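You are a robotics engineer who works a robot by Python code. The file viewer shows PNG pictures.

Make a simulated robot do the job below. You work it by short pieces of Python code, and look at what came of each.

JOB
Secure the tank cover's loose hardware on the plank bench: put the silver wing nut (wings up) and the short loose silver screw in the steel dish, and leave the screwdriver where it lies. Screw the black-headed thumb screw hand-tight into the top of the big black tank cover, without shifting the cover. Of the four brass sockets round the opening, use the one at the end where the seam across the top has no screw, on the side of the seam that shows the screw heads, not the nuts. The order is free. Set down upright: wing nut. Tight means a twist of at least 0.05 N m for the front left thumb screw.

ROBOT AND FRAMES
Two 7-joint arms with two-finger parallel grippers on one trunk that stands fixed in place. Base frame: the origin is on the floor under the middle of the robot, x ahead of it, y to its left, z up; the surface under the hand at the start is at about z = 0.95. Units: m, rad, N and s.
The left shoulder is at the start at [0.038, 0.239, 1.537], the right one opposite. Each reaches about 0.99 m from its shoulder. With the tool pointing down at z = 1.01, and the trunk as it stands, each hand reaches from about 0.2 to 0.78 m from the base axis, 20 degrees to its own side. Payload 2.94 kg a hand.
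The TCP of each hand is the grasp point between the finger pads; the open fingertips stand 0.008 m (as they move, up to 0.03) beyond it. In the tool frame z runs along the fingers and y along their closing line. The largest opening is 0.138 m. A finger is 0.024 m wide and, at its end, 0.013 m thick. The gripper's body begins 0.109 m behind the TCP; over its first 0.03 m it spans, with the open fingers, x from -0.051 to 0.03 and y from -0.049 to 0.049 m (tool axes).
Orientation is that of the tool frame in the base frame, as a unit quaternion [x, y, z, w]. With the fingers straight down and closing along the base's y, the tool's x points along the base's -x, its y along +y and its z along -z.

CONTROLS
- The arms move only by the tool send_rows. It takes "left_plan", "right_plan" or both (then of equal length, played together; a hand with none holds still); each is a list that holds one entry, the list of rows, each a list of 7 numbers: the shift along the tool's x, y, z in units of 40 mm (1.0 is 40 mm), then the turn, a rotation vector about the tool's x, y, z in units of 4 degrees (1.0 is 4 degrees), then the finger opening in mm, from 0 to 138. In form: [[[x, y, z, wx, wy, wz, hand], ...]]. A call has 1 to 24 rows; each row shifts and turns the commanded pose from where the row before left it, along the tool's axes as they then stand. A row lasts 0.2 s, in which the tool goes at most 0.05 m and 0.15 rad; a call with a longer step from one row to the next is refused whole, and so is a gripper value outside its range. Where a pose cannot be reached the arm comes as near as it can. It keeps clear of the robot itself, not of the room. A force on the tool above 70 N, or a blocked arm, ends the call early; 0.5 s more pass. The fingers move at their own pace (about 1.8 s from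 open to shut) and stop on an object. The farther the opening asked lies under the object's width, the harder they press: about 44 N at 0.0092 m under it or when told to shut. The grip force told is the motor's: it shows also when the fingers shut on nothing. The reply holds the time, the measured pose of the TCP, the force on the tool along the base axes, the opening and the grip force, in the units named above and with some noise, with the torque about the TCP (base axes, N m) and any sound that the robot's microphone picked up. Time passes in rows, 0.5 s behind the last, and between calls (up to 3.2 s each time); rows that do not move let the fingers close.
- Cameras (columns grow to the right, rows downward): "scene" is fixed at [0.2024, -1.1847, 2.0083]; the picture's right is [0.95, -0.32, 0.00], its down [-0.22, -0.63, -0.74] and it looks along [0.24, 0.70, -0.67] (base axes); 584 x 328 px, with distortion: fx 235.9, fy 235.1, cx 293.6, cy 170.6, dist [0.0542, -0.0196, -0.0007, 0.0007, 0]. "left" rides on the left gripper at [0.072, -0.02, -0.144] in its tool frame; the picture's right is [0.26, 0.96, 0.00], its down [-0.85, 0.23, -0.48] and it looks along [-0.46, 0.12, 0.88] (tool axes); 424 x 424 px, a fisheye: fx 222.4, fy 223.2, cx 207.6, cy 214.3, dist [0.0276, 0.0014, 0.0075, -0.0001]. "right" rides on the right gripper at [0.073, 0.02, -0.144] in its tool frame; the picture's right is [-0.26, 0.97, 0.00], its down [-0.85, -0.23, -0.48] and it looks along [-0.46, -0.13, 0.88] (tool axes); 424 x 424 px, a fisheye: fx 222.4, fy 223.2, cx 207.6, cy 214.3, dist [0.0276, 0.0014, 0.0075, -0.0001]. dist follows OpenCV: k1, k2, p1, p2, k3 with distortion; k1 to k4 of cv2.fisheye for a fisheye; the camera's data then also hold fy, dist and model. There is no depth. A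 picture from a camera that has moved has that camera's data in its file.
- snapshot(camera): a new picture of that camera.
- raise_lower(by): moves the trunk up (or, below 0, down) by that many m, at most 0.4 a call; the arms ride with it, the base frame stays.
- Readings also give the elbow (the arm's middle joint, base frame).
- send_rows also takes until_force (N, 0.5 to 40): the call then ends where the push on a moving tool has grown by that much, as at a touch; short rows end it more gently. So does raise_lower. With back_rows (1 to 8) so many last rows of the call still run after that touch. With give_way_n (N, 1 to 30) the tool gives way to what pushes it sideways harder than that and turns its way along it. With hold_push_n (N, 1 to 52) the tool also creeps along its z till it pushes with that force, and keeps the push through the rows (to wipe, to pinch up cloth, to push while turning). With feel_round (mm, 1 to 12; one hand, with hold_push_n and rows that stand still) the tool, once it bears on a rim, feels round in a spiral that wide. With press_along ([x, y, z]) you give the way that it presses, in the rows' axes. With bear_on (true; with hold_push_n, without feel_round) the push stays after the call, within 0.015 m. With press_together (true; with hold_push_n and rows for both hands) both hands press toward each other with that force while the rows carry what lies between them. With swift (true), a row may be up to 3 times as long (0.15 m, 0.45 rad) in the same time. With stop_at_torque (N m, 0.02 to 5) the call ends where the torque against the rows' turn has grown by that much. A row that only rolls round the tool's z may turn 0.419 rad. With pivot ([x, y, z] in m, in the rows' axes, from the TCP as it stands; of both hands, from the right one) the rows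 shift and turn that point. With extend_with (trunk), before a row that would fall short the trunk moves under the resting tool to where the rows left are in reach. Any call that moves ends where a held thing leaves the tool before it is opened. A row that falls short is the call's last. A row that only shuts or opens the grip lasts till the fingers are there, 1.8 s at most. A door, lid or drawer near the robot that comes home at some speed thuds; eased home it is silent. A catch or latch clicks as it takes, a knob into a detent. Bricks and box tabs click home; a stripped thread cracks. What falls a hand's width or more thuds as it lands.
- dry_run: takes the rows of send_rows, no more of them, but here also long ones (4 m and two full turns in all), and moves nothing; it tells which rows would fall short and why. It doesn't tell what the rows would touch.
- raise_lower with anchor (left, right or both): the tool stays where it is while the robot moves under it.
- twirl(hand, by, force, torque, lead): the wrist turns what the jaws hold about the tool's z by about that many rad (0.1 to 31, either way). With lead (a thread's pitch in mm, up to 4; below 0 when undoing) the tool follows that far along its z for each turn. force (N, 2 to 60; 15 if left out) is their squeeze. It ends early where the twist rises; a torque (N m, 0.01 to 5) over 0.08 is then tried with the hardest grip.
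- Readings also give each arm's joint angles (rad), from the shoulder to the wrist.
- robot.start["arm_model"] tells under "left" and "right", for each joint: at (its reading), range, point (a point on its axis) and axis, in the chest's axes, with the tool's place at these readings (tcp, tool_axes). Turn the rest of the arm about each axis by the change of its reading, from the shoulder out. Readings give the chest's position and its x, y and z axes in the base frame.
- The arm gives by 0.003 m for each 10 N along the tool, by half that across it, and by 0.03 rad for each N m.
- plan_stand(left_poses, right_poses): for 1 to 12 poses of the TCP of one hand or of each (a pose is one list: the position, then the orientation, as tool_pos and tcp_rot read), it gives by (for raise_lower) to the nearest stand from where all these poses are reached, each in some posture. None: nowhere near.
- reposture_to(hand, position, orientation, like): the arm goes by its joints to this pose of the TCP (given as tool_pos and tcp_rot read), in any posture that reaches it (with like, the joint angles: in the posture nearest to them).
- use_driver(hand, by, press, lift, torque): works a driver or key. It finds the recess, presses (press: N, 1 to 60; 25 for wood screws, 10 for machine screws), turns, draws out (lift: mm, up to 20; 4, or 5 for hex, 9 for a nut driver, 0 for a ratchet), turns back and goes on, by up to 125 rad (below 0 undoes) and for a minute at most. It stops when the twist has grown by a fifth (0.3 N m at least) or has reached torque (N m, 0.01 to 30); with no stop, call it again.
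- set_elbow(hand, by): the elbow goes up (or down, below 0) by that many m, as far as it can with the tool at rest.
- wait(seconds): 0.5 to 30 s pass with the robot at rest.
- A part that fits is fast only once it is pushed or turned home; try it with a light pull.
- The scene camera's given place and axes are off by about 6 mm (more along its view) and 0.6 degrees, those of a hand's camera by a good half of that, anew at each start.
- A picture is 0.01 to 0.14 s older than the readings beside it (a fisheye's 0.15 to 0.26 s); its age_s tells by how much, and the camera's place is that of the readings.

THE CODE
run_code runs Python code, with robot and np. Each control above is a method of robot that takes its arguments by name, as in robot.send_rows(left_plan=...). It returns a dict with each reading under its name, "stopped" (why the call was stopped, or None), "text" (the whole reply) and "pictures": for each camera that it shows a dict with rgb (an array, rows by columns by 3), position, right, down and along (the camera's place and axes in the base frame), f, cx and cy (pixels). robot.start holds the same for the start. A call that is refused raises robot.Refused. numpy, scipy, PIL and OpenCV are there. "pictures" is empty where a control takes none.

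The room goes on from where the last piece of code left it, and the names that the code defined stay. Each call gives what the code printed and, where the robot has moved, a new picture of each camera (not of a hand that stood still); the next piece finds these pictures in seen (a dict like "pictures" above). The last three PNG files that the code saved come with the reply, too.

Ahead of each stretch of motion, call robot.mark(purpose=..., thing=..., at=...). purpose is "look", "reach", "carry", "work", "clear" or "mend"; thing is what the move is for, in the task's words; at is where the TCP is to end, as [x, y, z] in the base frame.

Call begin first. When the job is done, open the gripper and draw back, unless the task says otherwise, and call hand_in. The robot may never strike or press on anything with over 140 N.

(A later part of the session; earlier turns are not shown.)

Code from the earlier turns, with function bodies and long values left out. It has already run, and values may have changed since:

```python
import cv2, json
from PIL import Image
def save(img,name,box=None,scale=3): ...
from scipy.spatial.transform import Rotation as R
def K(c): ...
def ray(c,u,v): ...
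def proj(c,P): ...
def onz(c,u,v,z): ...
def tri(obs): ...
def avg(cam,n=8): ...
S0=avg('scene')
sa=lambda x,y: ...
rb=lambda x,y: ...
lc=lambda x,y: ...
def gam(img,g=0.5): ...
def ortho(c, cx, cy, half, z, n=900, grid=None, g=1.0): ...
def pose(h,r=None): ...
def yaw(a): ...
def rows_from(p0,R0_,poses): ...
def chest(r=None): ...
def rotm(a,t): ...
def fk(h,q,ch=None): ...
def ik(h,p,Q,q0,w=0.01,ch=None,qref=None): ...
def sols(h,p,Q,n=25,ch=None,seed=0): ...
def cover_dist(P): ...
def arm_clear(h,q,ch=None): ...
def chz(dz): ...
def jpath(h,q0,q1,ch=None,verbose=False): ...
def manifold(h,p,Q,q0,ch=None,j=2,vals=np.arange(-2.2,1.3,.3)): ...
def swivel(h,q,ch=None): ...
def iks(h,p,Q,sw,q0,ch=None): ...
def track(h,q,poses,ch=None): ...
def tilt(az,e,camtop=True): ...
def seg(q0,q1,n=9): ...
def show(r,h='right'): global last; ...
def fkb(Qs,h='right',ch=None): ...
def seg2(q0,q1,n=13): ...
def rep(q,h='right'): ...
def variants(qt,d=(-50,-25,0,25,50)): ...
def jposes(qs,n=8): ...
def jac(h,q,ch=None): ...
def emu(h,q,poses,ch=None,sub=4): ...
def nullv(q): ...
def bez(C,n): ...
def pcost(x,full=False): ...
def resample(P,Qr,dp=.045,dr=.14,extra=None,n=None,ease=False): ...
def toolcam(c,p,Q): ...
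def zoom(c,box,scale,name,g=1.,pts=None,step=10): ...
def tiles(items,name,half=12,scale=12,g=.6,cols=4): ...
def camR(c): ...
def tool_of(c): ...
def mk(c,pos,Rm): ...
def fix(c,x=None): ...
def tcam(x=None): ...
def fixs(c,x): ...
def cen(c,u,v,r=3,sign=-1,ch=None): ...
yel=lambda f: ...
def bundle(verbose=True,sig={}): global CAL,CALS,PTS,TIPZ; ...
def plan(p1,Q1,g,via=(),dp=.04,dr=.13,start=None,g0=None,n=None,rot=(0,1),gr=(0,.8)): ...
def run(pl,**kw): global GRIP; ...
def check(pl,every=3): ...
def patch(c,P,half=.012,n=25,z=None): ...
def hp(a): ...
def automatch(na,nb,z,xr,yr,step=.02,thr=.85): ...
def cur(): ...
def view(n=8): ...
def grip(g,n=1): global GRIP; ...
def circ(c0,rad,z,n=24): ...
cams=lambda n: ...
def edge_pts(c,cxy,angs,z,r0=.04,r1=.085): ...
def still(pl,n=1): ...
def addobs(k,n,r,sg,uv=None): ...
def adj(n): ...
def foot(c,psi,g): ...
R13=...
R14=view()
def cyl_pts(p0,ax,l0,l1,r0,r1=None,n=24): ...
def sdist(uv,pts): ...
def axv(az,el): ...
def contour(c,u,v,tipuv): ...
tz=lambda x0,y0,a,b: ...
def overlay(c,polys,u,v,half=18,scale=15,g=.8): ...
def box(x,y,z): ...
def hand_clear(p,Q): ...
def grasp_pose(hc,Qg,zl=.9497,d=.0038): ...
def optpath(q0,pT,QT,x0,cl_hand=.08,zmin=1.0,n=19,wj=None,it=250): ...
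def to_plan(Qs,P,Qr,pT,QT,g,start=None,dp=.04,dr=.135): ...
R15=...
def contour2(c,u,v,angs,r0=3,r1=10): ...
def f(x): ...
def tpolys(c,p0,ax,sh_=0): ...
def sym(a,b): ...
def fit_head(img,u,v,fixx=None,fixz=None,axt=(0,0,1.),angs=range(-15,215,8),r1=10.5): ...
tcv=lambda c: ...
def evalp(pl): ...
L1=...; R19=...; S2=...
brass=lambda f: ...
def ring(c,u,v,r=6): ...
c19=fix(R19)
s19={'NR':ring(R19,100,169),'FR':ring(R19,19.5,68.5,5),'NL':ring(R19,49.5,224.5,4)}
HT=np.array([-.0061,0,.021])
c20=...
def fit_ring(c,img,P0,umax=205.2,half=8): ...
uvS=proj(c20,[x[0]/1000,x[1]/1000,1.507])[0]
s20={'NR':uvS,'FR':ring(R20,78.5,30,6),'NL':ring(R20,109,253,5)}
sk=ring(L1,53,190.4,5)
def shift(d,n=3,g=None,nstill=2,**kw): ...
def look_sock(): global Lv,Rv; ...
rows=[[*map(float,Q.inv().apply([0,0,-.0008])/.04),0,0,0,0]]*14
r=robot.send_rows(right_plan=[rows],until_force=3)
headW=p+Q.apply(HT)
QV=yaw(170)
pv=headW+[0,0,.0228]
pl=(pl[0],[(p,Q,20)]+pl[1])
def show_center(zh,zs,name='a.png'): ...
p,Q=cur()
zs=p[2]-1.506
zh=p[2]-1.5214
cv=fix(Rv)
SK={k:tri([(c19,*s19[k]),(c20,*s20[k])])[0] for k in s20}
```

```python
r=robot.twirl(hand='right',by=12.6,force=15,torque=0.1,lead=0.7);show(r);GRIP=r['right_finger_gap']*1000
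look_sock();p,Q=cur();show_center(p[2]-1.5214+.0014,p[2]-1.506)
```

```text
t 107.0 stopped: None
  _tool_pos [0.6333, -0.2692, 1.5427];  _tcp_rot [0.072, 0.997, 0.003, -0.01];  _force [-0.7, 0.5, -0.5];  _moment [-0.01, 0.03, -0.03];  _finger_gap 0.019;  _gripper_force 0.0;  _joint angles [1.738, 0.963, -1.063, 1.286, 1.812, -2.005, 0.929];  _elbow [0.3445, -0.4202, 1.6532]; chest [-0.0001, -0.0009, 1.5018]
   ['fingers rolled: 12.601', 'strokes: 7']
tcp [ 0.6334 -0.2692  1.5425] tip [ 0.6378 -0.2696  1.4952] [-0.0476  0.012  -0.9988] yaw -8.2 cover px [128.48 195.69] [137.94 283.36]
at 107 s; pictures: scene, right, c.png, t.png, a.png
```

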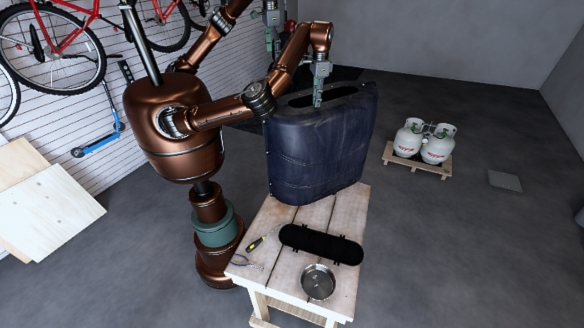

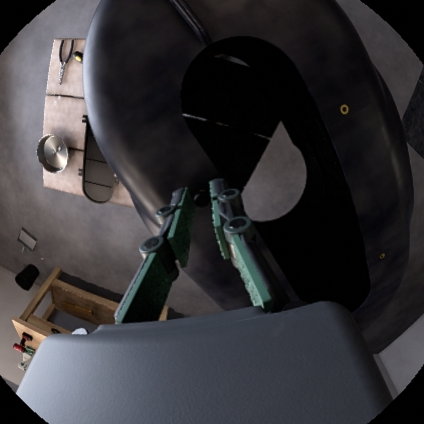

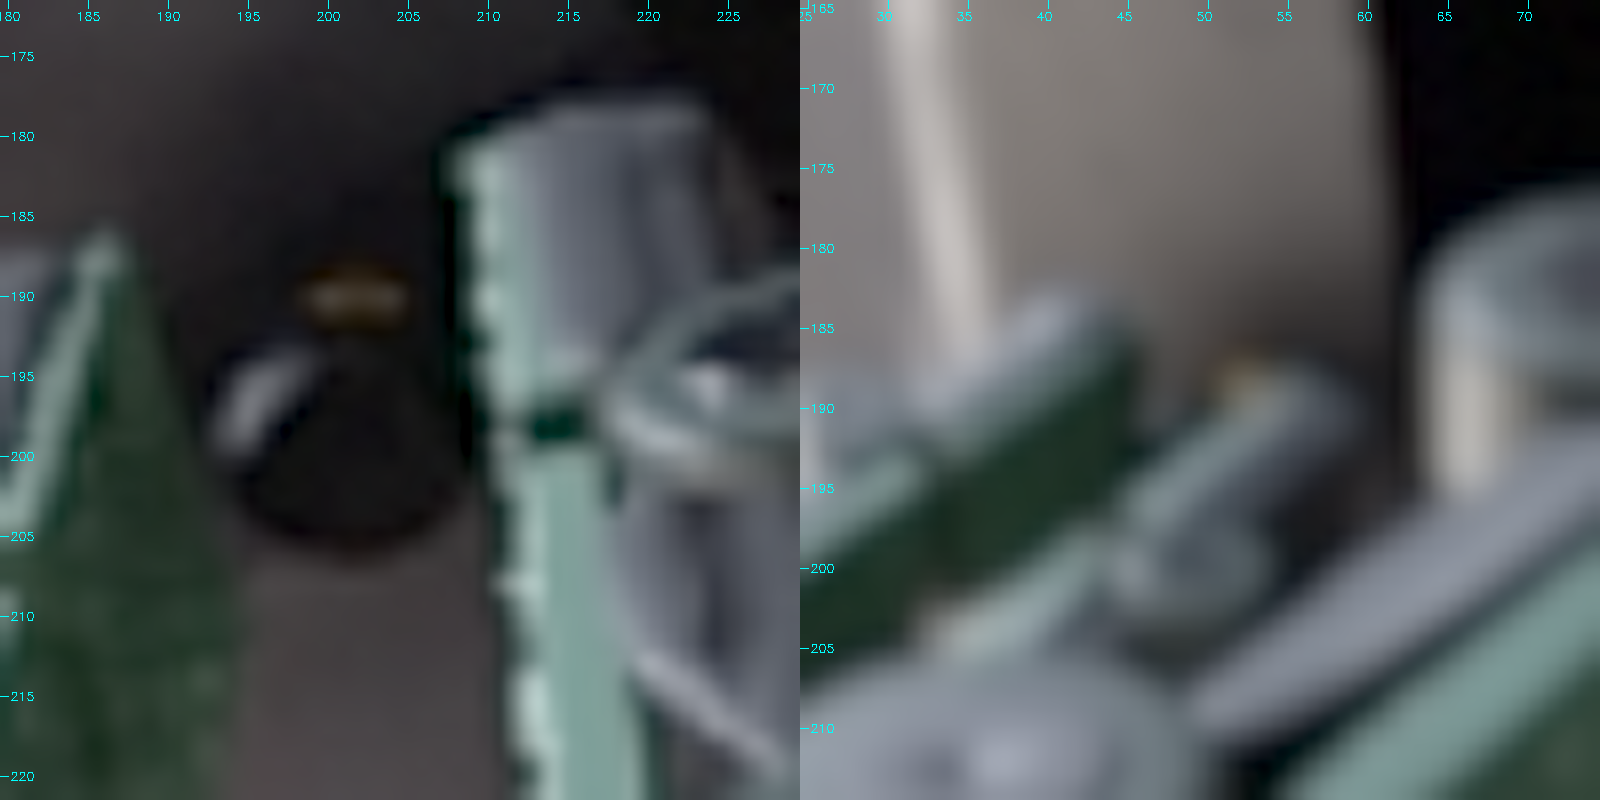

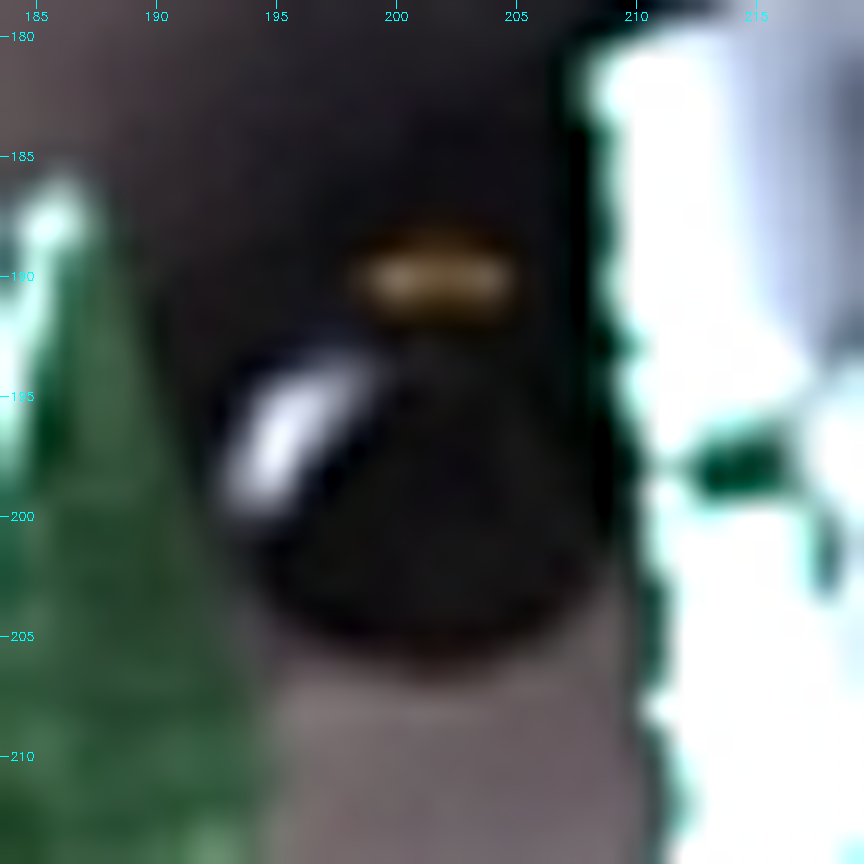

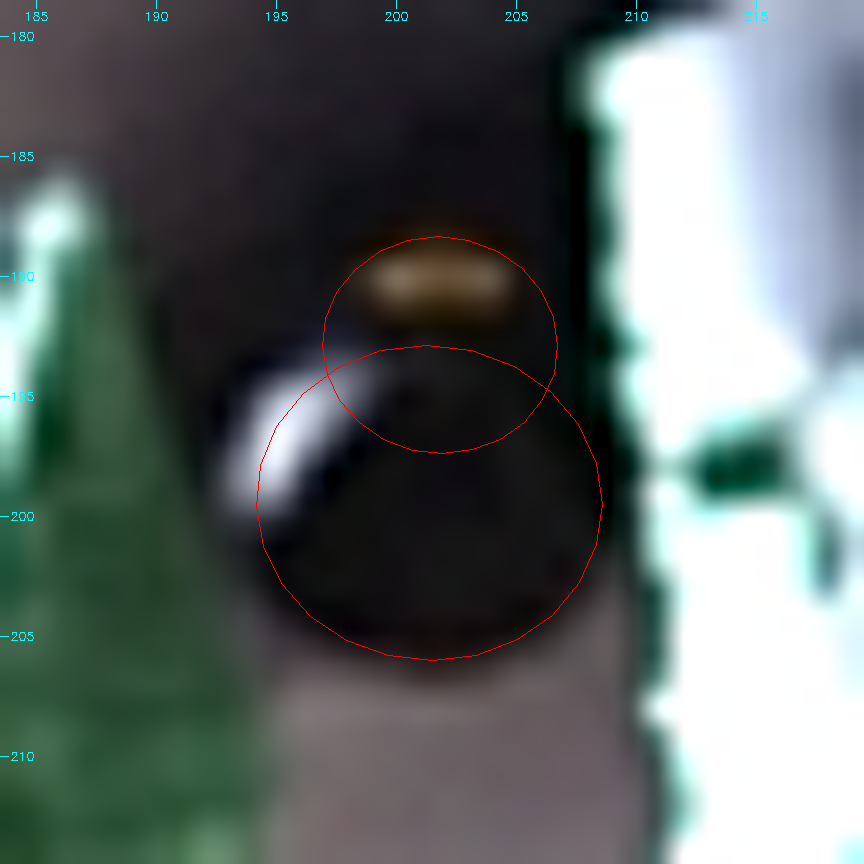

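```python
def lshift(a,b,box):
    x0,y0,x1,y1=box;A_=np.log(a['f32'][y0:y1,x0:x1].mean(2)+8).astype(np.float32);B_=np.log(b['f32'][y0:y1,x0:x1].mean(2)+8).astype(np.float32)
    return cv2.findTransformECC(A_,B_,np.eye(2,3,dtype=np.float32),cv2.MOTION_TRANSLATION)[1][:,2]
def cover_shift():
    print('cover px',lshift(L1,Lv,(120,185,140,207)).round(2),lshift(L1,Lv,(160,80,205,130)).round(2),'room px',lshift(L1,Lv,(175,275,250,320)).round(2),lshift(L1,Lv,(190,40,270,85)).round(2))
cover_shift()
r=robot.set_elbow(hand='right',by=0.1);show(r)
look_sock();p,Q=cur();show_center(p[2]-1.5214+.0014,p[2]-1.506);cover_shift();print(Q.apply([0,0,1]))
```

```text
cover px [-0.59  0.05] [-0.71 -0.27] room px [-0.09 -0.  ] [-0.06  0.02]
t 108.8 stopped: None
  _tool_pos [0.6333, -0.2692, 1.5424];  _tcp_rot [0.072, 0.997, 0.003, -0.01];  _force [0.3, -0.4, 0.0];  _moment [0.01, 0.02, 0.02];  _finger_gap 0.019;  _gripper_force 0.0;  _joint angles [2.124, 0.983, -1.773, 1.25, 2.199, -1.689, 0.768];  _elbow [0.3033, -0.3937, 1.7454]; chest [0.0003, -0.0015, 1.5016]
tcp [ 0.6334 -0.2692  1.5422] tip [ 0.6378 -0.2696  1.4949] [-0.0478  0.0121 -0.9988] yaw -8.2 cover px [128.52 195.79] [137.94 283.31]
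cover px [-0.57  0.11] [-0.37  0.23] room px [-0.01  0.03] [-0.09  0.03]
[-0.0201  0.0081 -0.9998]
at 109 s; pictures: scene, c.png, t.png, a.png
```

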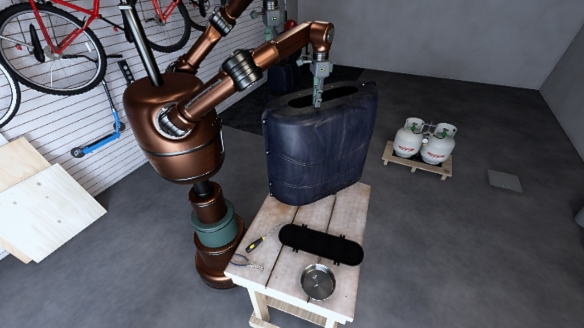

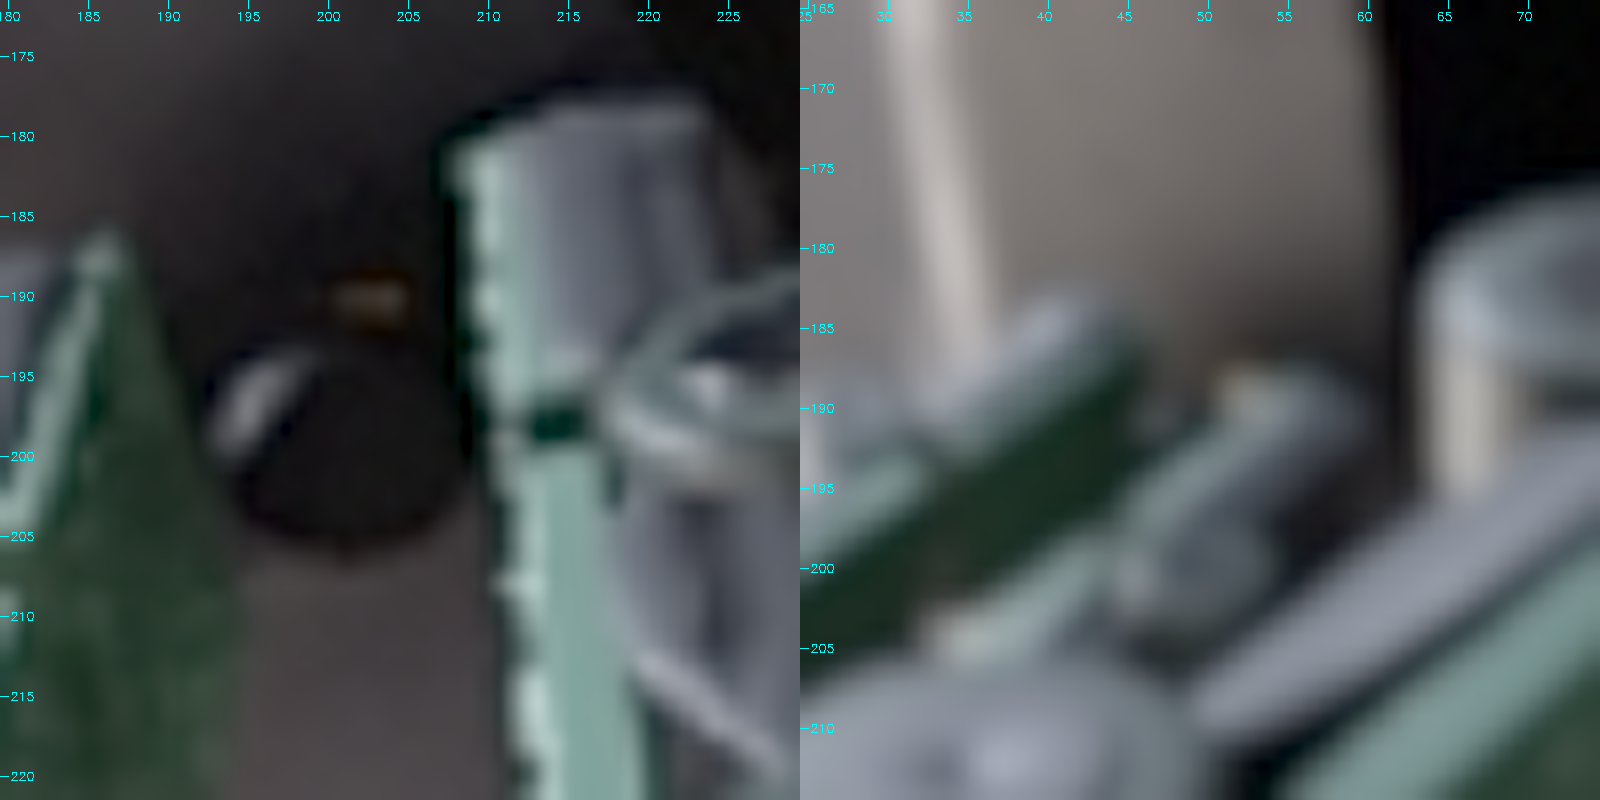

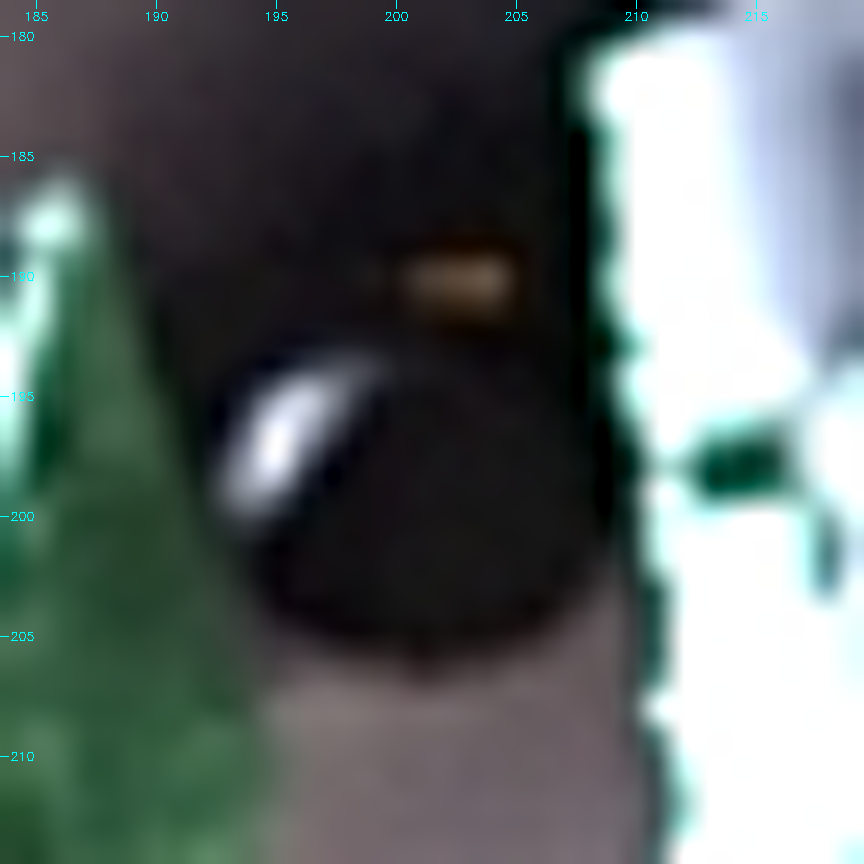

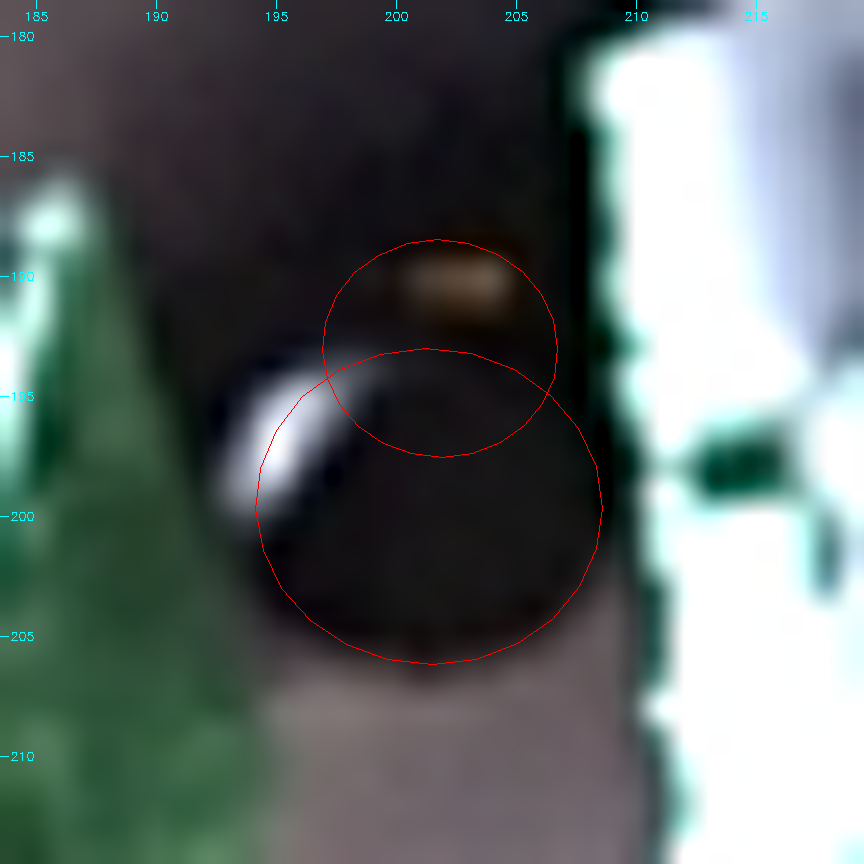

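```python
def upright(dxy=(0,0),dz=0):
    p,Q=cur();zt=Q.apply([0,0,1]);w=np.cross(zt,[0,0,-1.]);Qn=R.from_rotvec(w)*Q
    pn=p+Q.apply([0,0,.026])-Qn.apply([0,0,.026])+[*dxy,dz]
    return run(((p,Q),[(pn,Qn,GRIP)]))
upright((0,.0003))
r=robot.twirl(hand='right',by=14,force=12,torque=0.1,lead=0.7);show(r);GRIP=r['right_finger_gap']*1000
look_sock();p,Q=cur();show_center(p[2]-1.5214+.003,p[2]-1.506);cover_shift();print(Q.apply([0,0,1]))
```

```text
t 109.5 stopped: None
  _tool_pos [0.632, -0.2678, 1.5421];  _tcp_rot [0.071, 0.997, -0.001, 0.0];  _force [0.2, -0.3, 0.1];  _moment [0.02, 0.01, 0.01];  _finger_gap 0.019;  _gripper_force 0.0;  _joint angles [2.131, 0.997, -1.777, 1.285, 2.185, -1.669, 0.785];  _elbow [0.302, -0.3958, 1.7495]; chest [-0.0001, -0.0013, 1.5016]
   ["right joints allow a turn about the tool's z of: [2.443, -3.84]"]
  now [ 0.6322 -0.2681  1.5419] off [-0.7194  0.6051 -0.2823] mm [-0.06  0.05  0.1 ] deg
t 147.6 stopped: the twist at the wrist rose to the torque asked for
  _tool_pos [0.6331, -0.2679, 1.5411];  _tcp_rot [0.534, 0.846, -0.005, -0.005];  _force [-1.1, 1.0, 0.1];  _moment [-0.03, 0.05, -0.02];  _finger_gap 0.019;  _gripper_force 0.0;  _joint angles [1.719, 0.956, -1.026, 1.299, 1.784, -2.025, 1.923];  _elbow [0.3514, -0.4207, 1.6462]; chest [-0.0001, -0.0011, 1.5016]
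   ['fingers rolled: 10.961', 'strokes: 8', 'stopped: the twist at the wrist rose to the torque asked for']
tcp [ 0.633  -0.2681  1.5409] tip [ 0.6347 -0.273   1.4937] [-0.0259  0.0228 -0.9994] yaw -64.6 cover px [128.68 195.66] [138.16 283.27]
cover px [-0.41  0.09] [-0.5  -0.19] room px [-0.03  0.03] [-0.05  0.01]
[-0.0139 -0.0025 -0.9999]
at 148 s; pictures: scene, right, c.png, t.png, a.png
```

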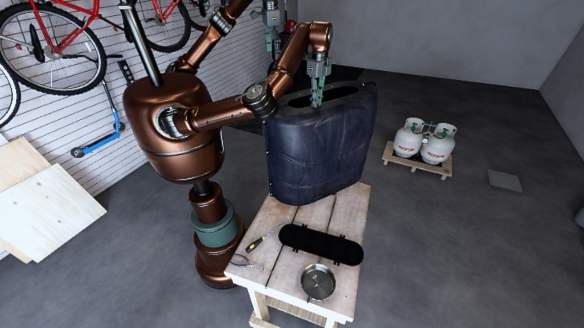

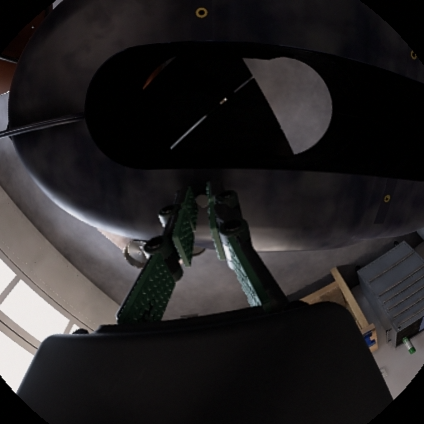

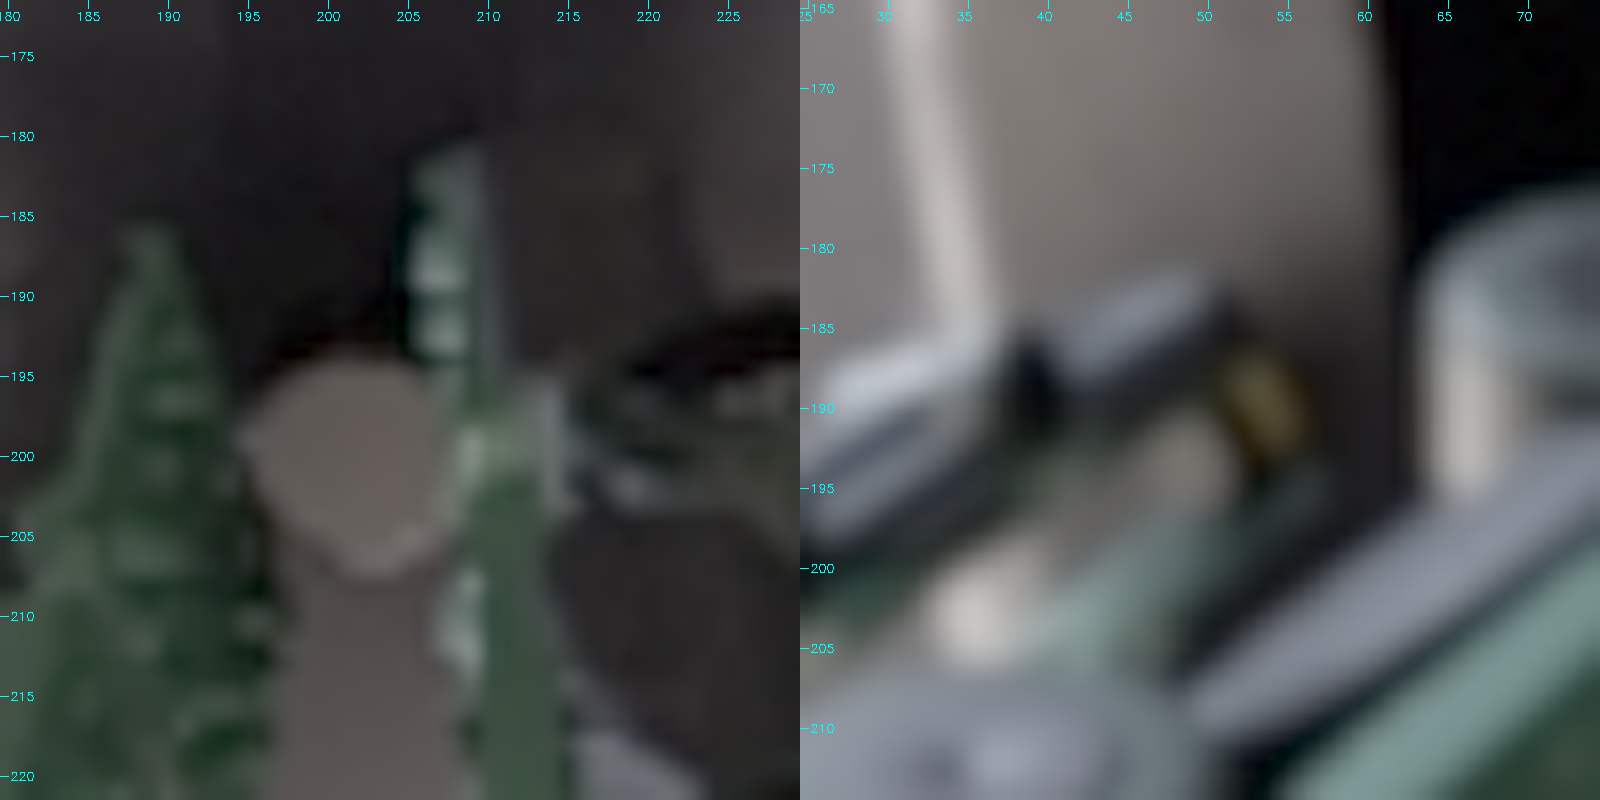

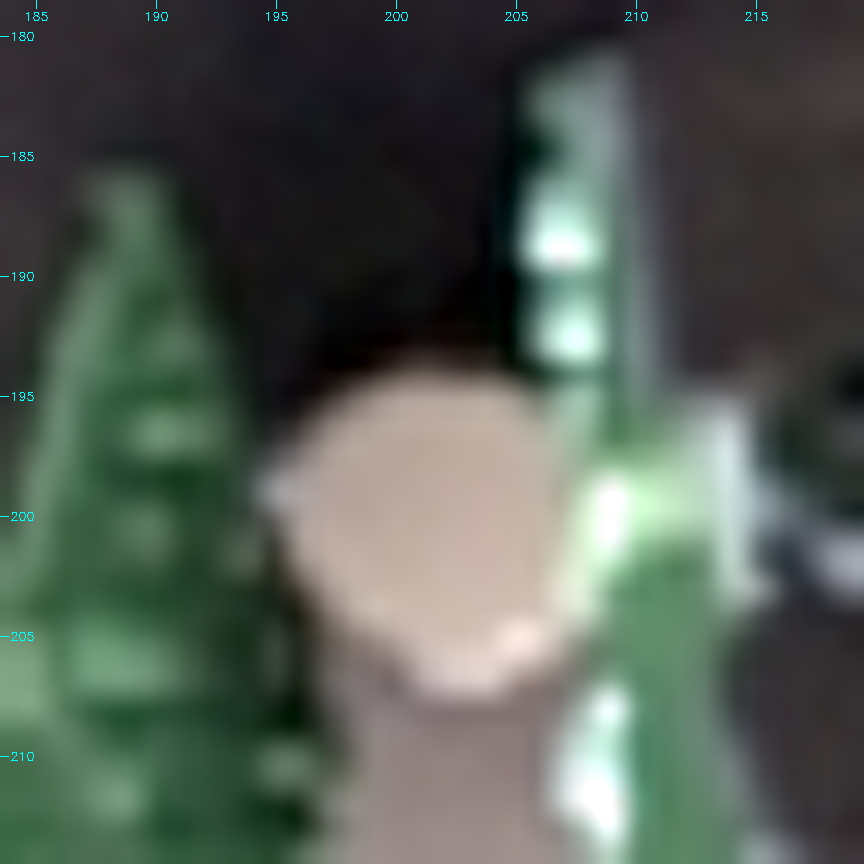

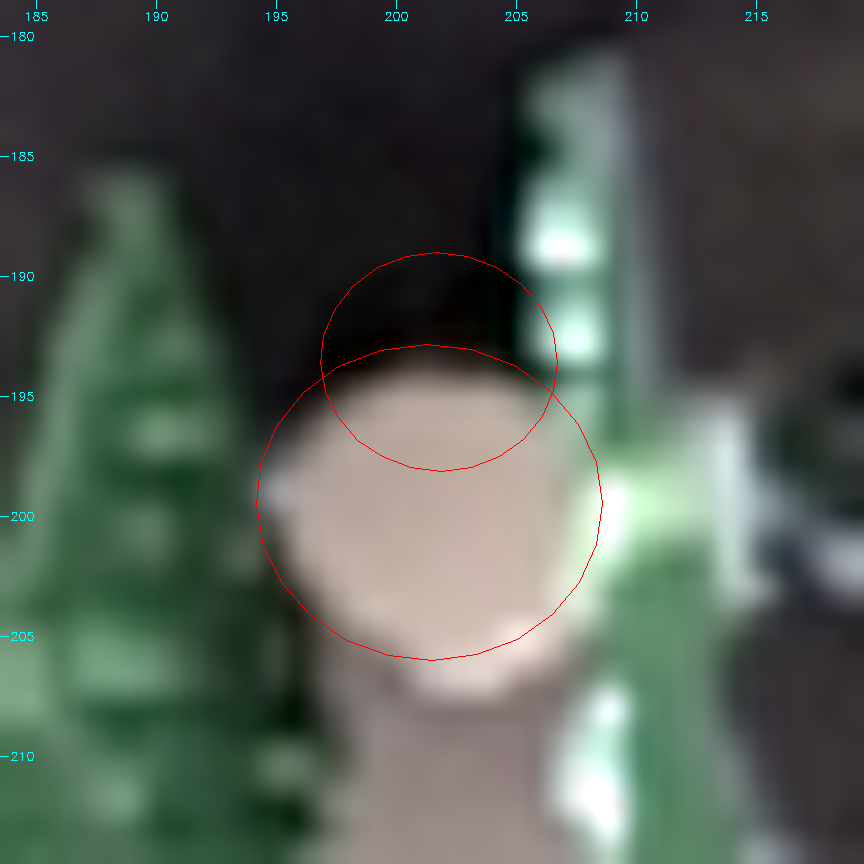

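```python
Lv=avg('left',24);S_=np.array([.6327,-.2688,1.506]);off=np.array(sk)+[-.35,-.1]-proj(Lv,S_)[0]
ims=[]
for hh in [.0095,.0125]:
    ims.append(overlay(Lv,[proj(Lv,circ(S_,.0055,1.506+hh))+off,proj(Lv,circ(S_,.006,1.506+hh-.0073))+off,proj(Lv,circ(S_,.00435,1.506))+off],51,192,half=12,scale=24,g=.6))
Image.fromarray(np.hstack(ims)).save('a.png')
```

```text
at 148 s; pictures: t.png, a.png
```

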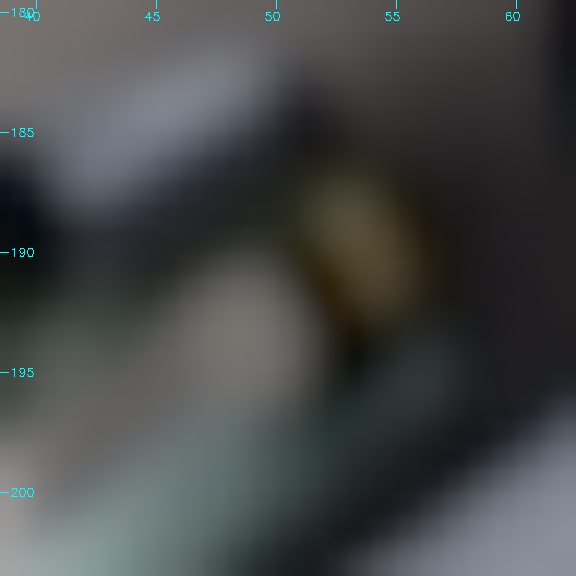

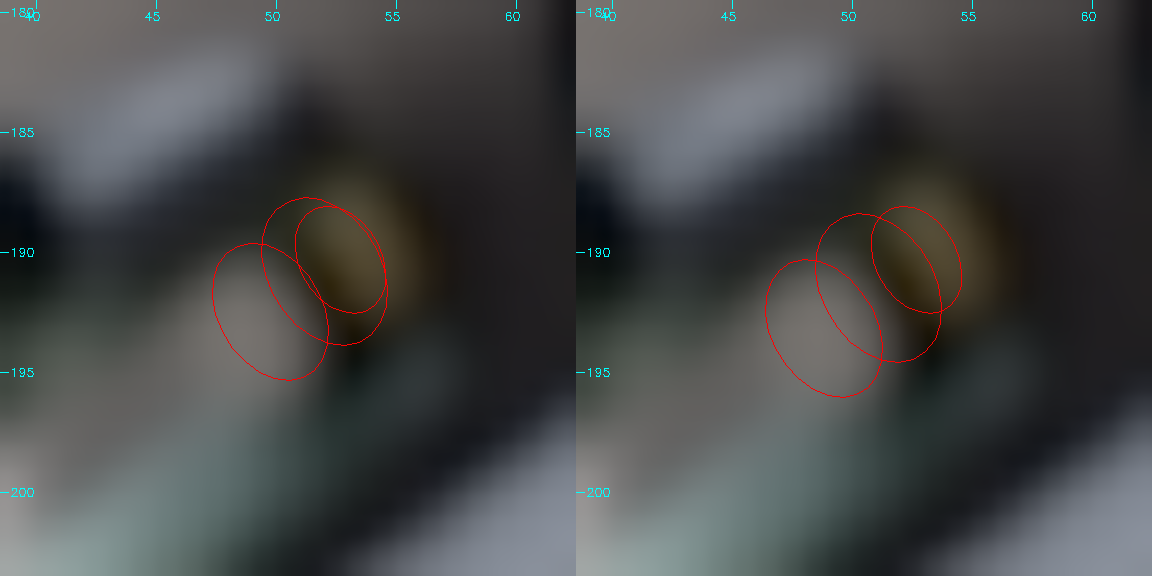

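```python
r=robot.send_rows(right_plan=[[[0,0,0,0,0,0,5]]*5]);GRIP=5;show(r);j0=r['right_joint angles'][6];Q0=cur()[1]
r=robot.send_rows(right_plan=[[[0,0,0,0,0,.1,5]]*5+[[0,0,0,0,0,0,5]]*5],stop_at_torque=0.2);show(r);print('turned deg',np.degrees((Q0.inv()*cur()[1]).as_rotvec()))
```

```text
t 149.2 stopped: None
  _tool_pos [0.6334, -0.268, 1.5395];  _tcp_rot [0.533, 0.846, -0.005, -0.005];  _force [1.2, 0.4, 1.0];  _moment [-0.02, -0.06, 0.04];  _finger_gap 0.0125;  _gripper_force 25.6;  _joint angles [1.719, 0.955, -1.026, 1.299, 1.784, -2.025, 1.922];  _elbow [0.3514, -0.4207, 1.6462]; chest [0.0003, -0.001, 1.5016]
   ["right joints allow a turn about the tool's z of: [1.047, -4.887]"]
t 152.1 stopped: None
  _tool_pos [0.6334, -0.2679, 1.5395];  _tcp_rot [0.548, 0.836, -0.005, -0.006];  _force [3.3, -0.9, 1.4];  _moment [0.01, 0.0, 0.16];  _finger_gap 0.0125;  _gripper_force 26.1;  _joint angles [1.798, 0.986, -1.178, 1.297, 1.868, -1.946, 1.936];  _elbow [0.3393, -0.4216, 1.6661]; chest [0.0003, -0.0011, 1.5017]
   ["right joints allow a turn about the tool's z of: [1.047, -4.887]"]
turned deg [0.019  0.0531 2.017 ]
at 152 s; pictures: scene, right
```

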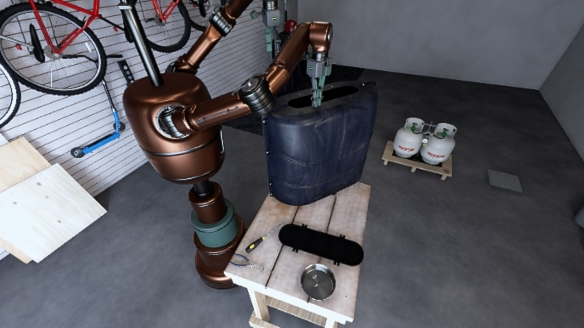

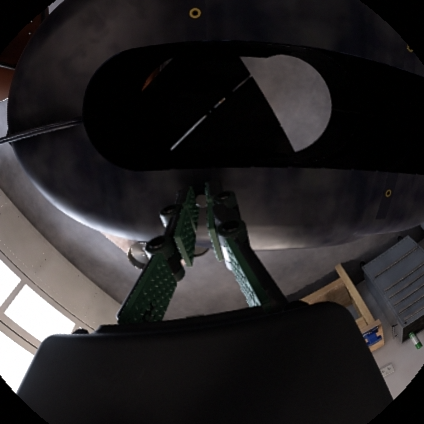

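```python
p,Q=cur();pe_=np.array([.54,-.38,1.62])
robot.mark(purpose='clear',thing='black-headed thumb screw',at=[float(v) for v in pe_])
pre=[(p,Q,24),(p+[0,0,.008],Q,24),(p+[0,0,.024],Q,30)]
pl=plan(pe_,Q,70,via=[p+[0,0,.075]],dp=.025,start=(pre[-1][0],Q),g0=30)
pl=((p,Q),pre+pl[1])
if check(pl):
    run(still(pl,1))
    RF=view(16);Lv=avg('left',24);SF=avg('scene');cF=fix(RF);cover_shift()
    ims=[overlay(Lv,[],51,192,half=14,scale=18,g=.6),overlay(cF,[],*proj(cF,S_+[0,0,.006])[0],half=14,scale=18,g=.5)]
    Image.fromarray(np.hstack(ims)).save('a.png')
    u,v=proj(cF,[.439,-.807,.963])[0];ims=[overlay(cF,[],u,v,half=21,scale=12,g=1)]
    u,v=proj(fix(R19),[.439,-.807,.963])[0];ims.append(overlay(R19,[],u,v,half=21,scale=12,g=1));Image.fromarray(np.hstack(ims)).save('b.png')
    save(np.hstack([S0['rgb'][70:325,215:385],SF['rgb'][70:325,215:385],np.clip(np.abs(SF['f32']-S0['f32'])*3,0,255).astype(np.uint8)[70:325,215:385]]),'c.png',None,3)
```

```text
2 [ 0.633 -0.268  1.565] [ 1.84  0.96 -1.18  1.23  1.87 -1.98  1.91] 0.0 0.002 [ 0.34 -0.41  1.68] 0.154
5 [ 0.608 -0.298  1.605] [ 1.97  1.04 -1.32  1.23  1.98 -1.99  1.86] 0.0 0.003 [ 0.31 -0.42  1.72] 0.195
8 [ 0.563 -0.352  1.618] [ 2.03  1.22 -1.4   1.37  2.06 -1.99  1.83] 0.0 0.003 [ 0.26 -0.47  1.73] 0.208
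10 [ 0.54 -0.38  1.62] [ 2.07  1.3  -1.45  1.43  2.08 -1.99  1.81] 0.0 0.001 [ 0.24 -0.49  1.73] 0.21
11 every row is in reach
t 155.6 stopped: None
  _tool_pos [0.5395, -0.3807, 1.6181];  _tcp_rot [0.548, 0.837, -0.004, -0.007];  _force [0.8, 0.2, 0.1];  _moment [0.0, 0.04, 0.01];  _finger_gap 0.0698;  _gripper_force 0.0;  _joint angles [2.183, 1.302, -1.63, 1.428, 2.142, -1.922, 1.765];  _elbow [0.2262, -0.486, 1.7458]; chest [0.0001, -0.0011, 1.5012]
   ["right joints allow a turn about the tool's z of: [1.571, -4.712]"]
  now [ 0.5393 -0.3807  1.6183] off [-0.7257 -0.6617 -1.6815] mm [0.14 0.05 0.03] deg
cover px [-0.15 -0.05] [0.06 0.34] room px [-0.02  0.03] [-0.02  0.01]
at 156 s; pictures: scene, right, t.png, b.png, c.png
```

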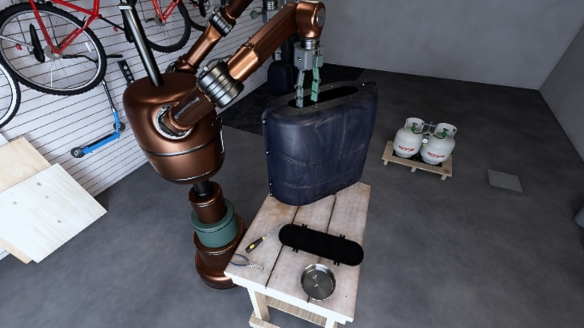

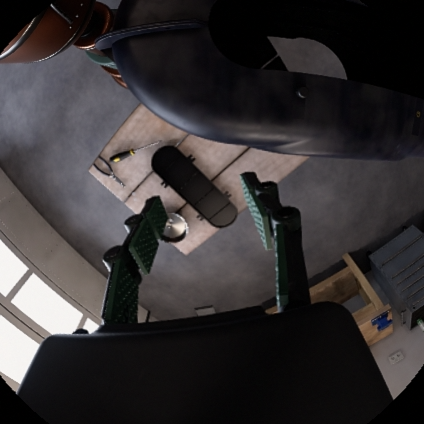

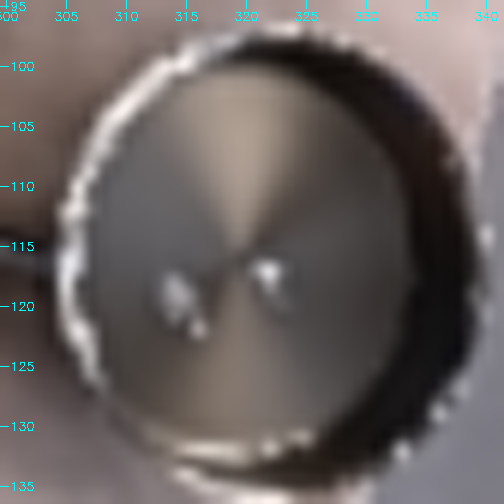

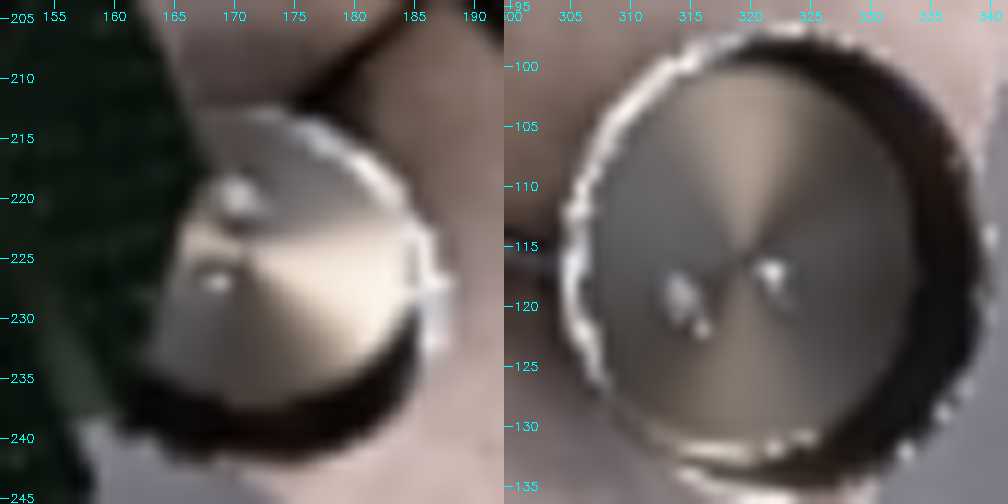

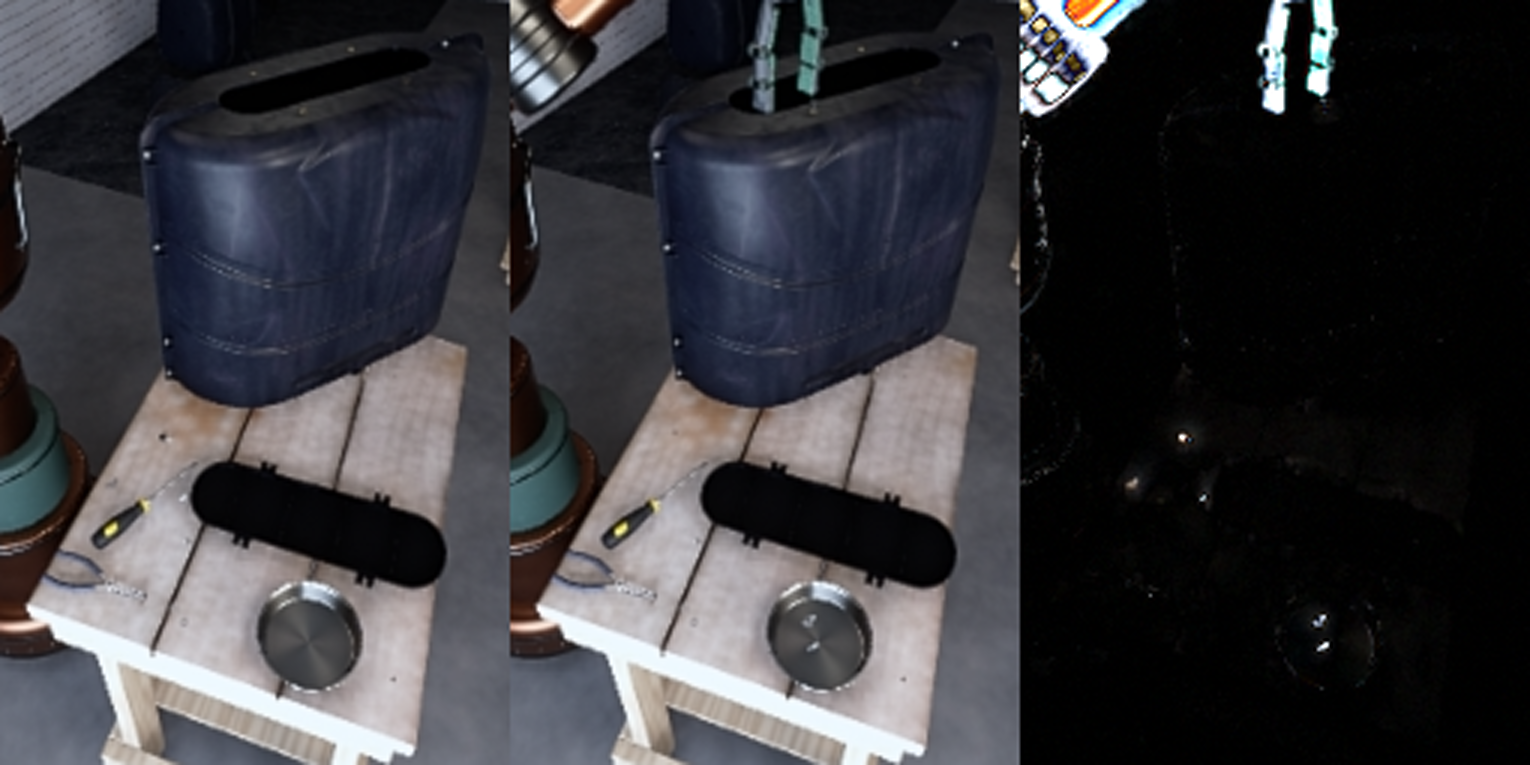

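```python
a=np.array(Image.open('a.png'))
ims=[overlay(fix(c),[],*proj(fix(c),[.4377,-.778,.967])[0],half=h_,scale=504//(2*h_),g=.8) for c,h_ in [(R13,14),(R14,28),(R15,14)]]
b=np.hstack(ims)
ims=[]
for c in [S2,SF]:
    u,v=proj(c,[.4377,-.79,.965])[0];ims.append(overlay(c,[],u,v,half=14,scale=18,g=.8))
Image.fromarray(a).save('x1.png');Image.fromarray(b).save('x2.png');Image.fromarray(np.hstack(ims)).save('x3.png')
```

```text
at 156 s; pictures: x1.png, x2.png, x3.png
```

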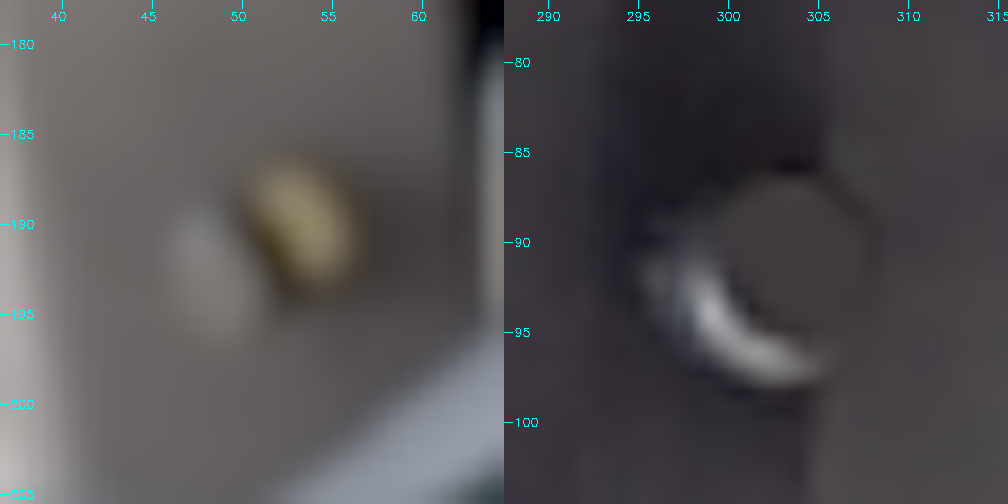

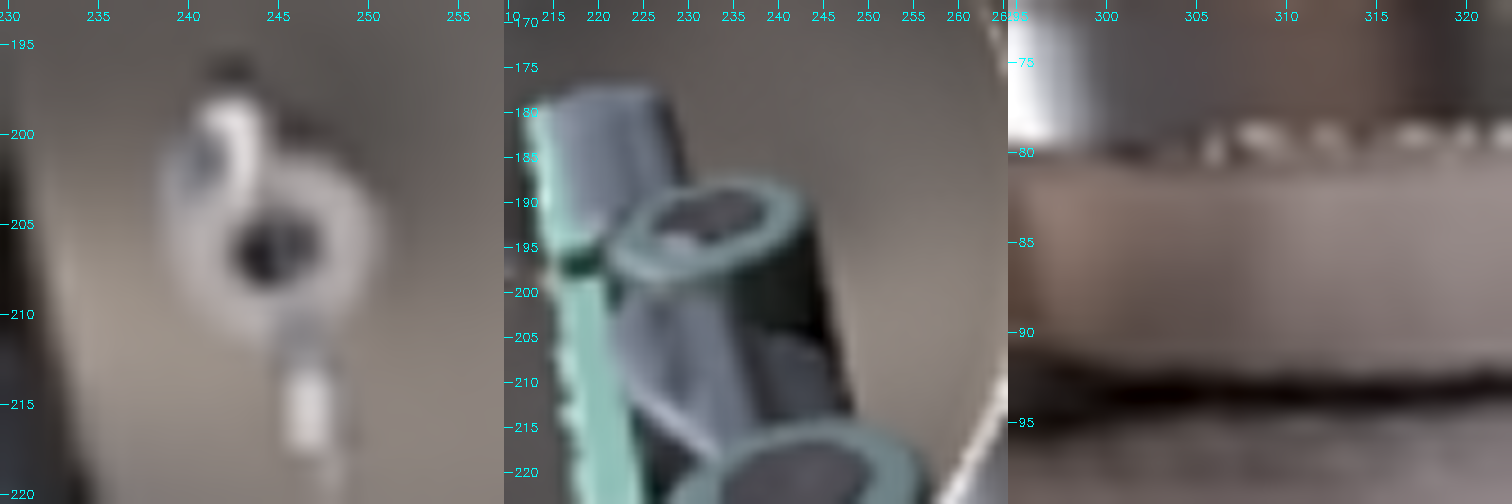

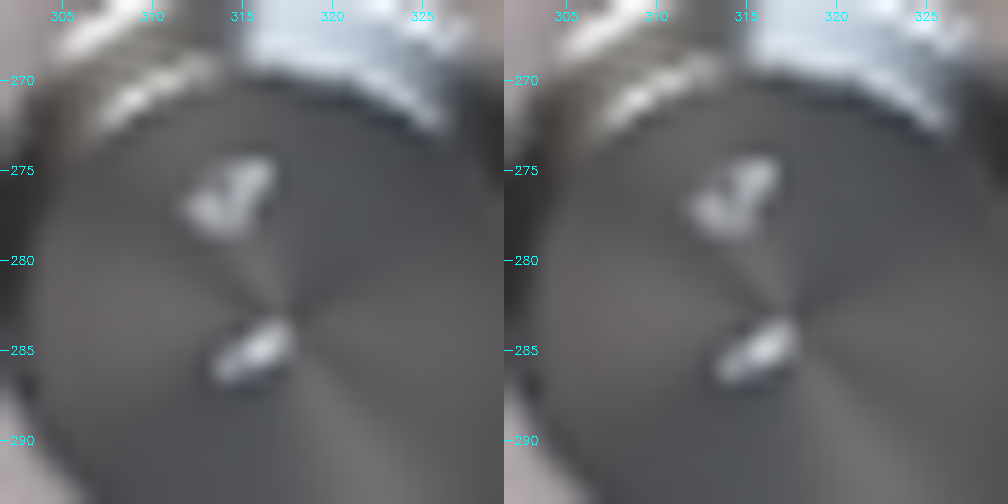

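Request:
hand_in()

```text
Handed in.
```

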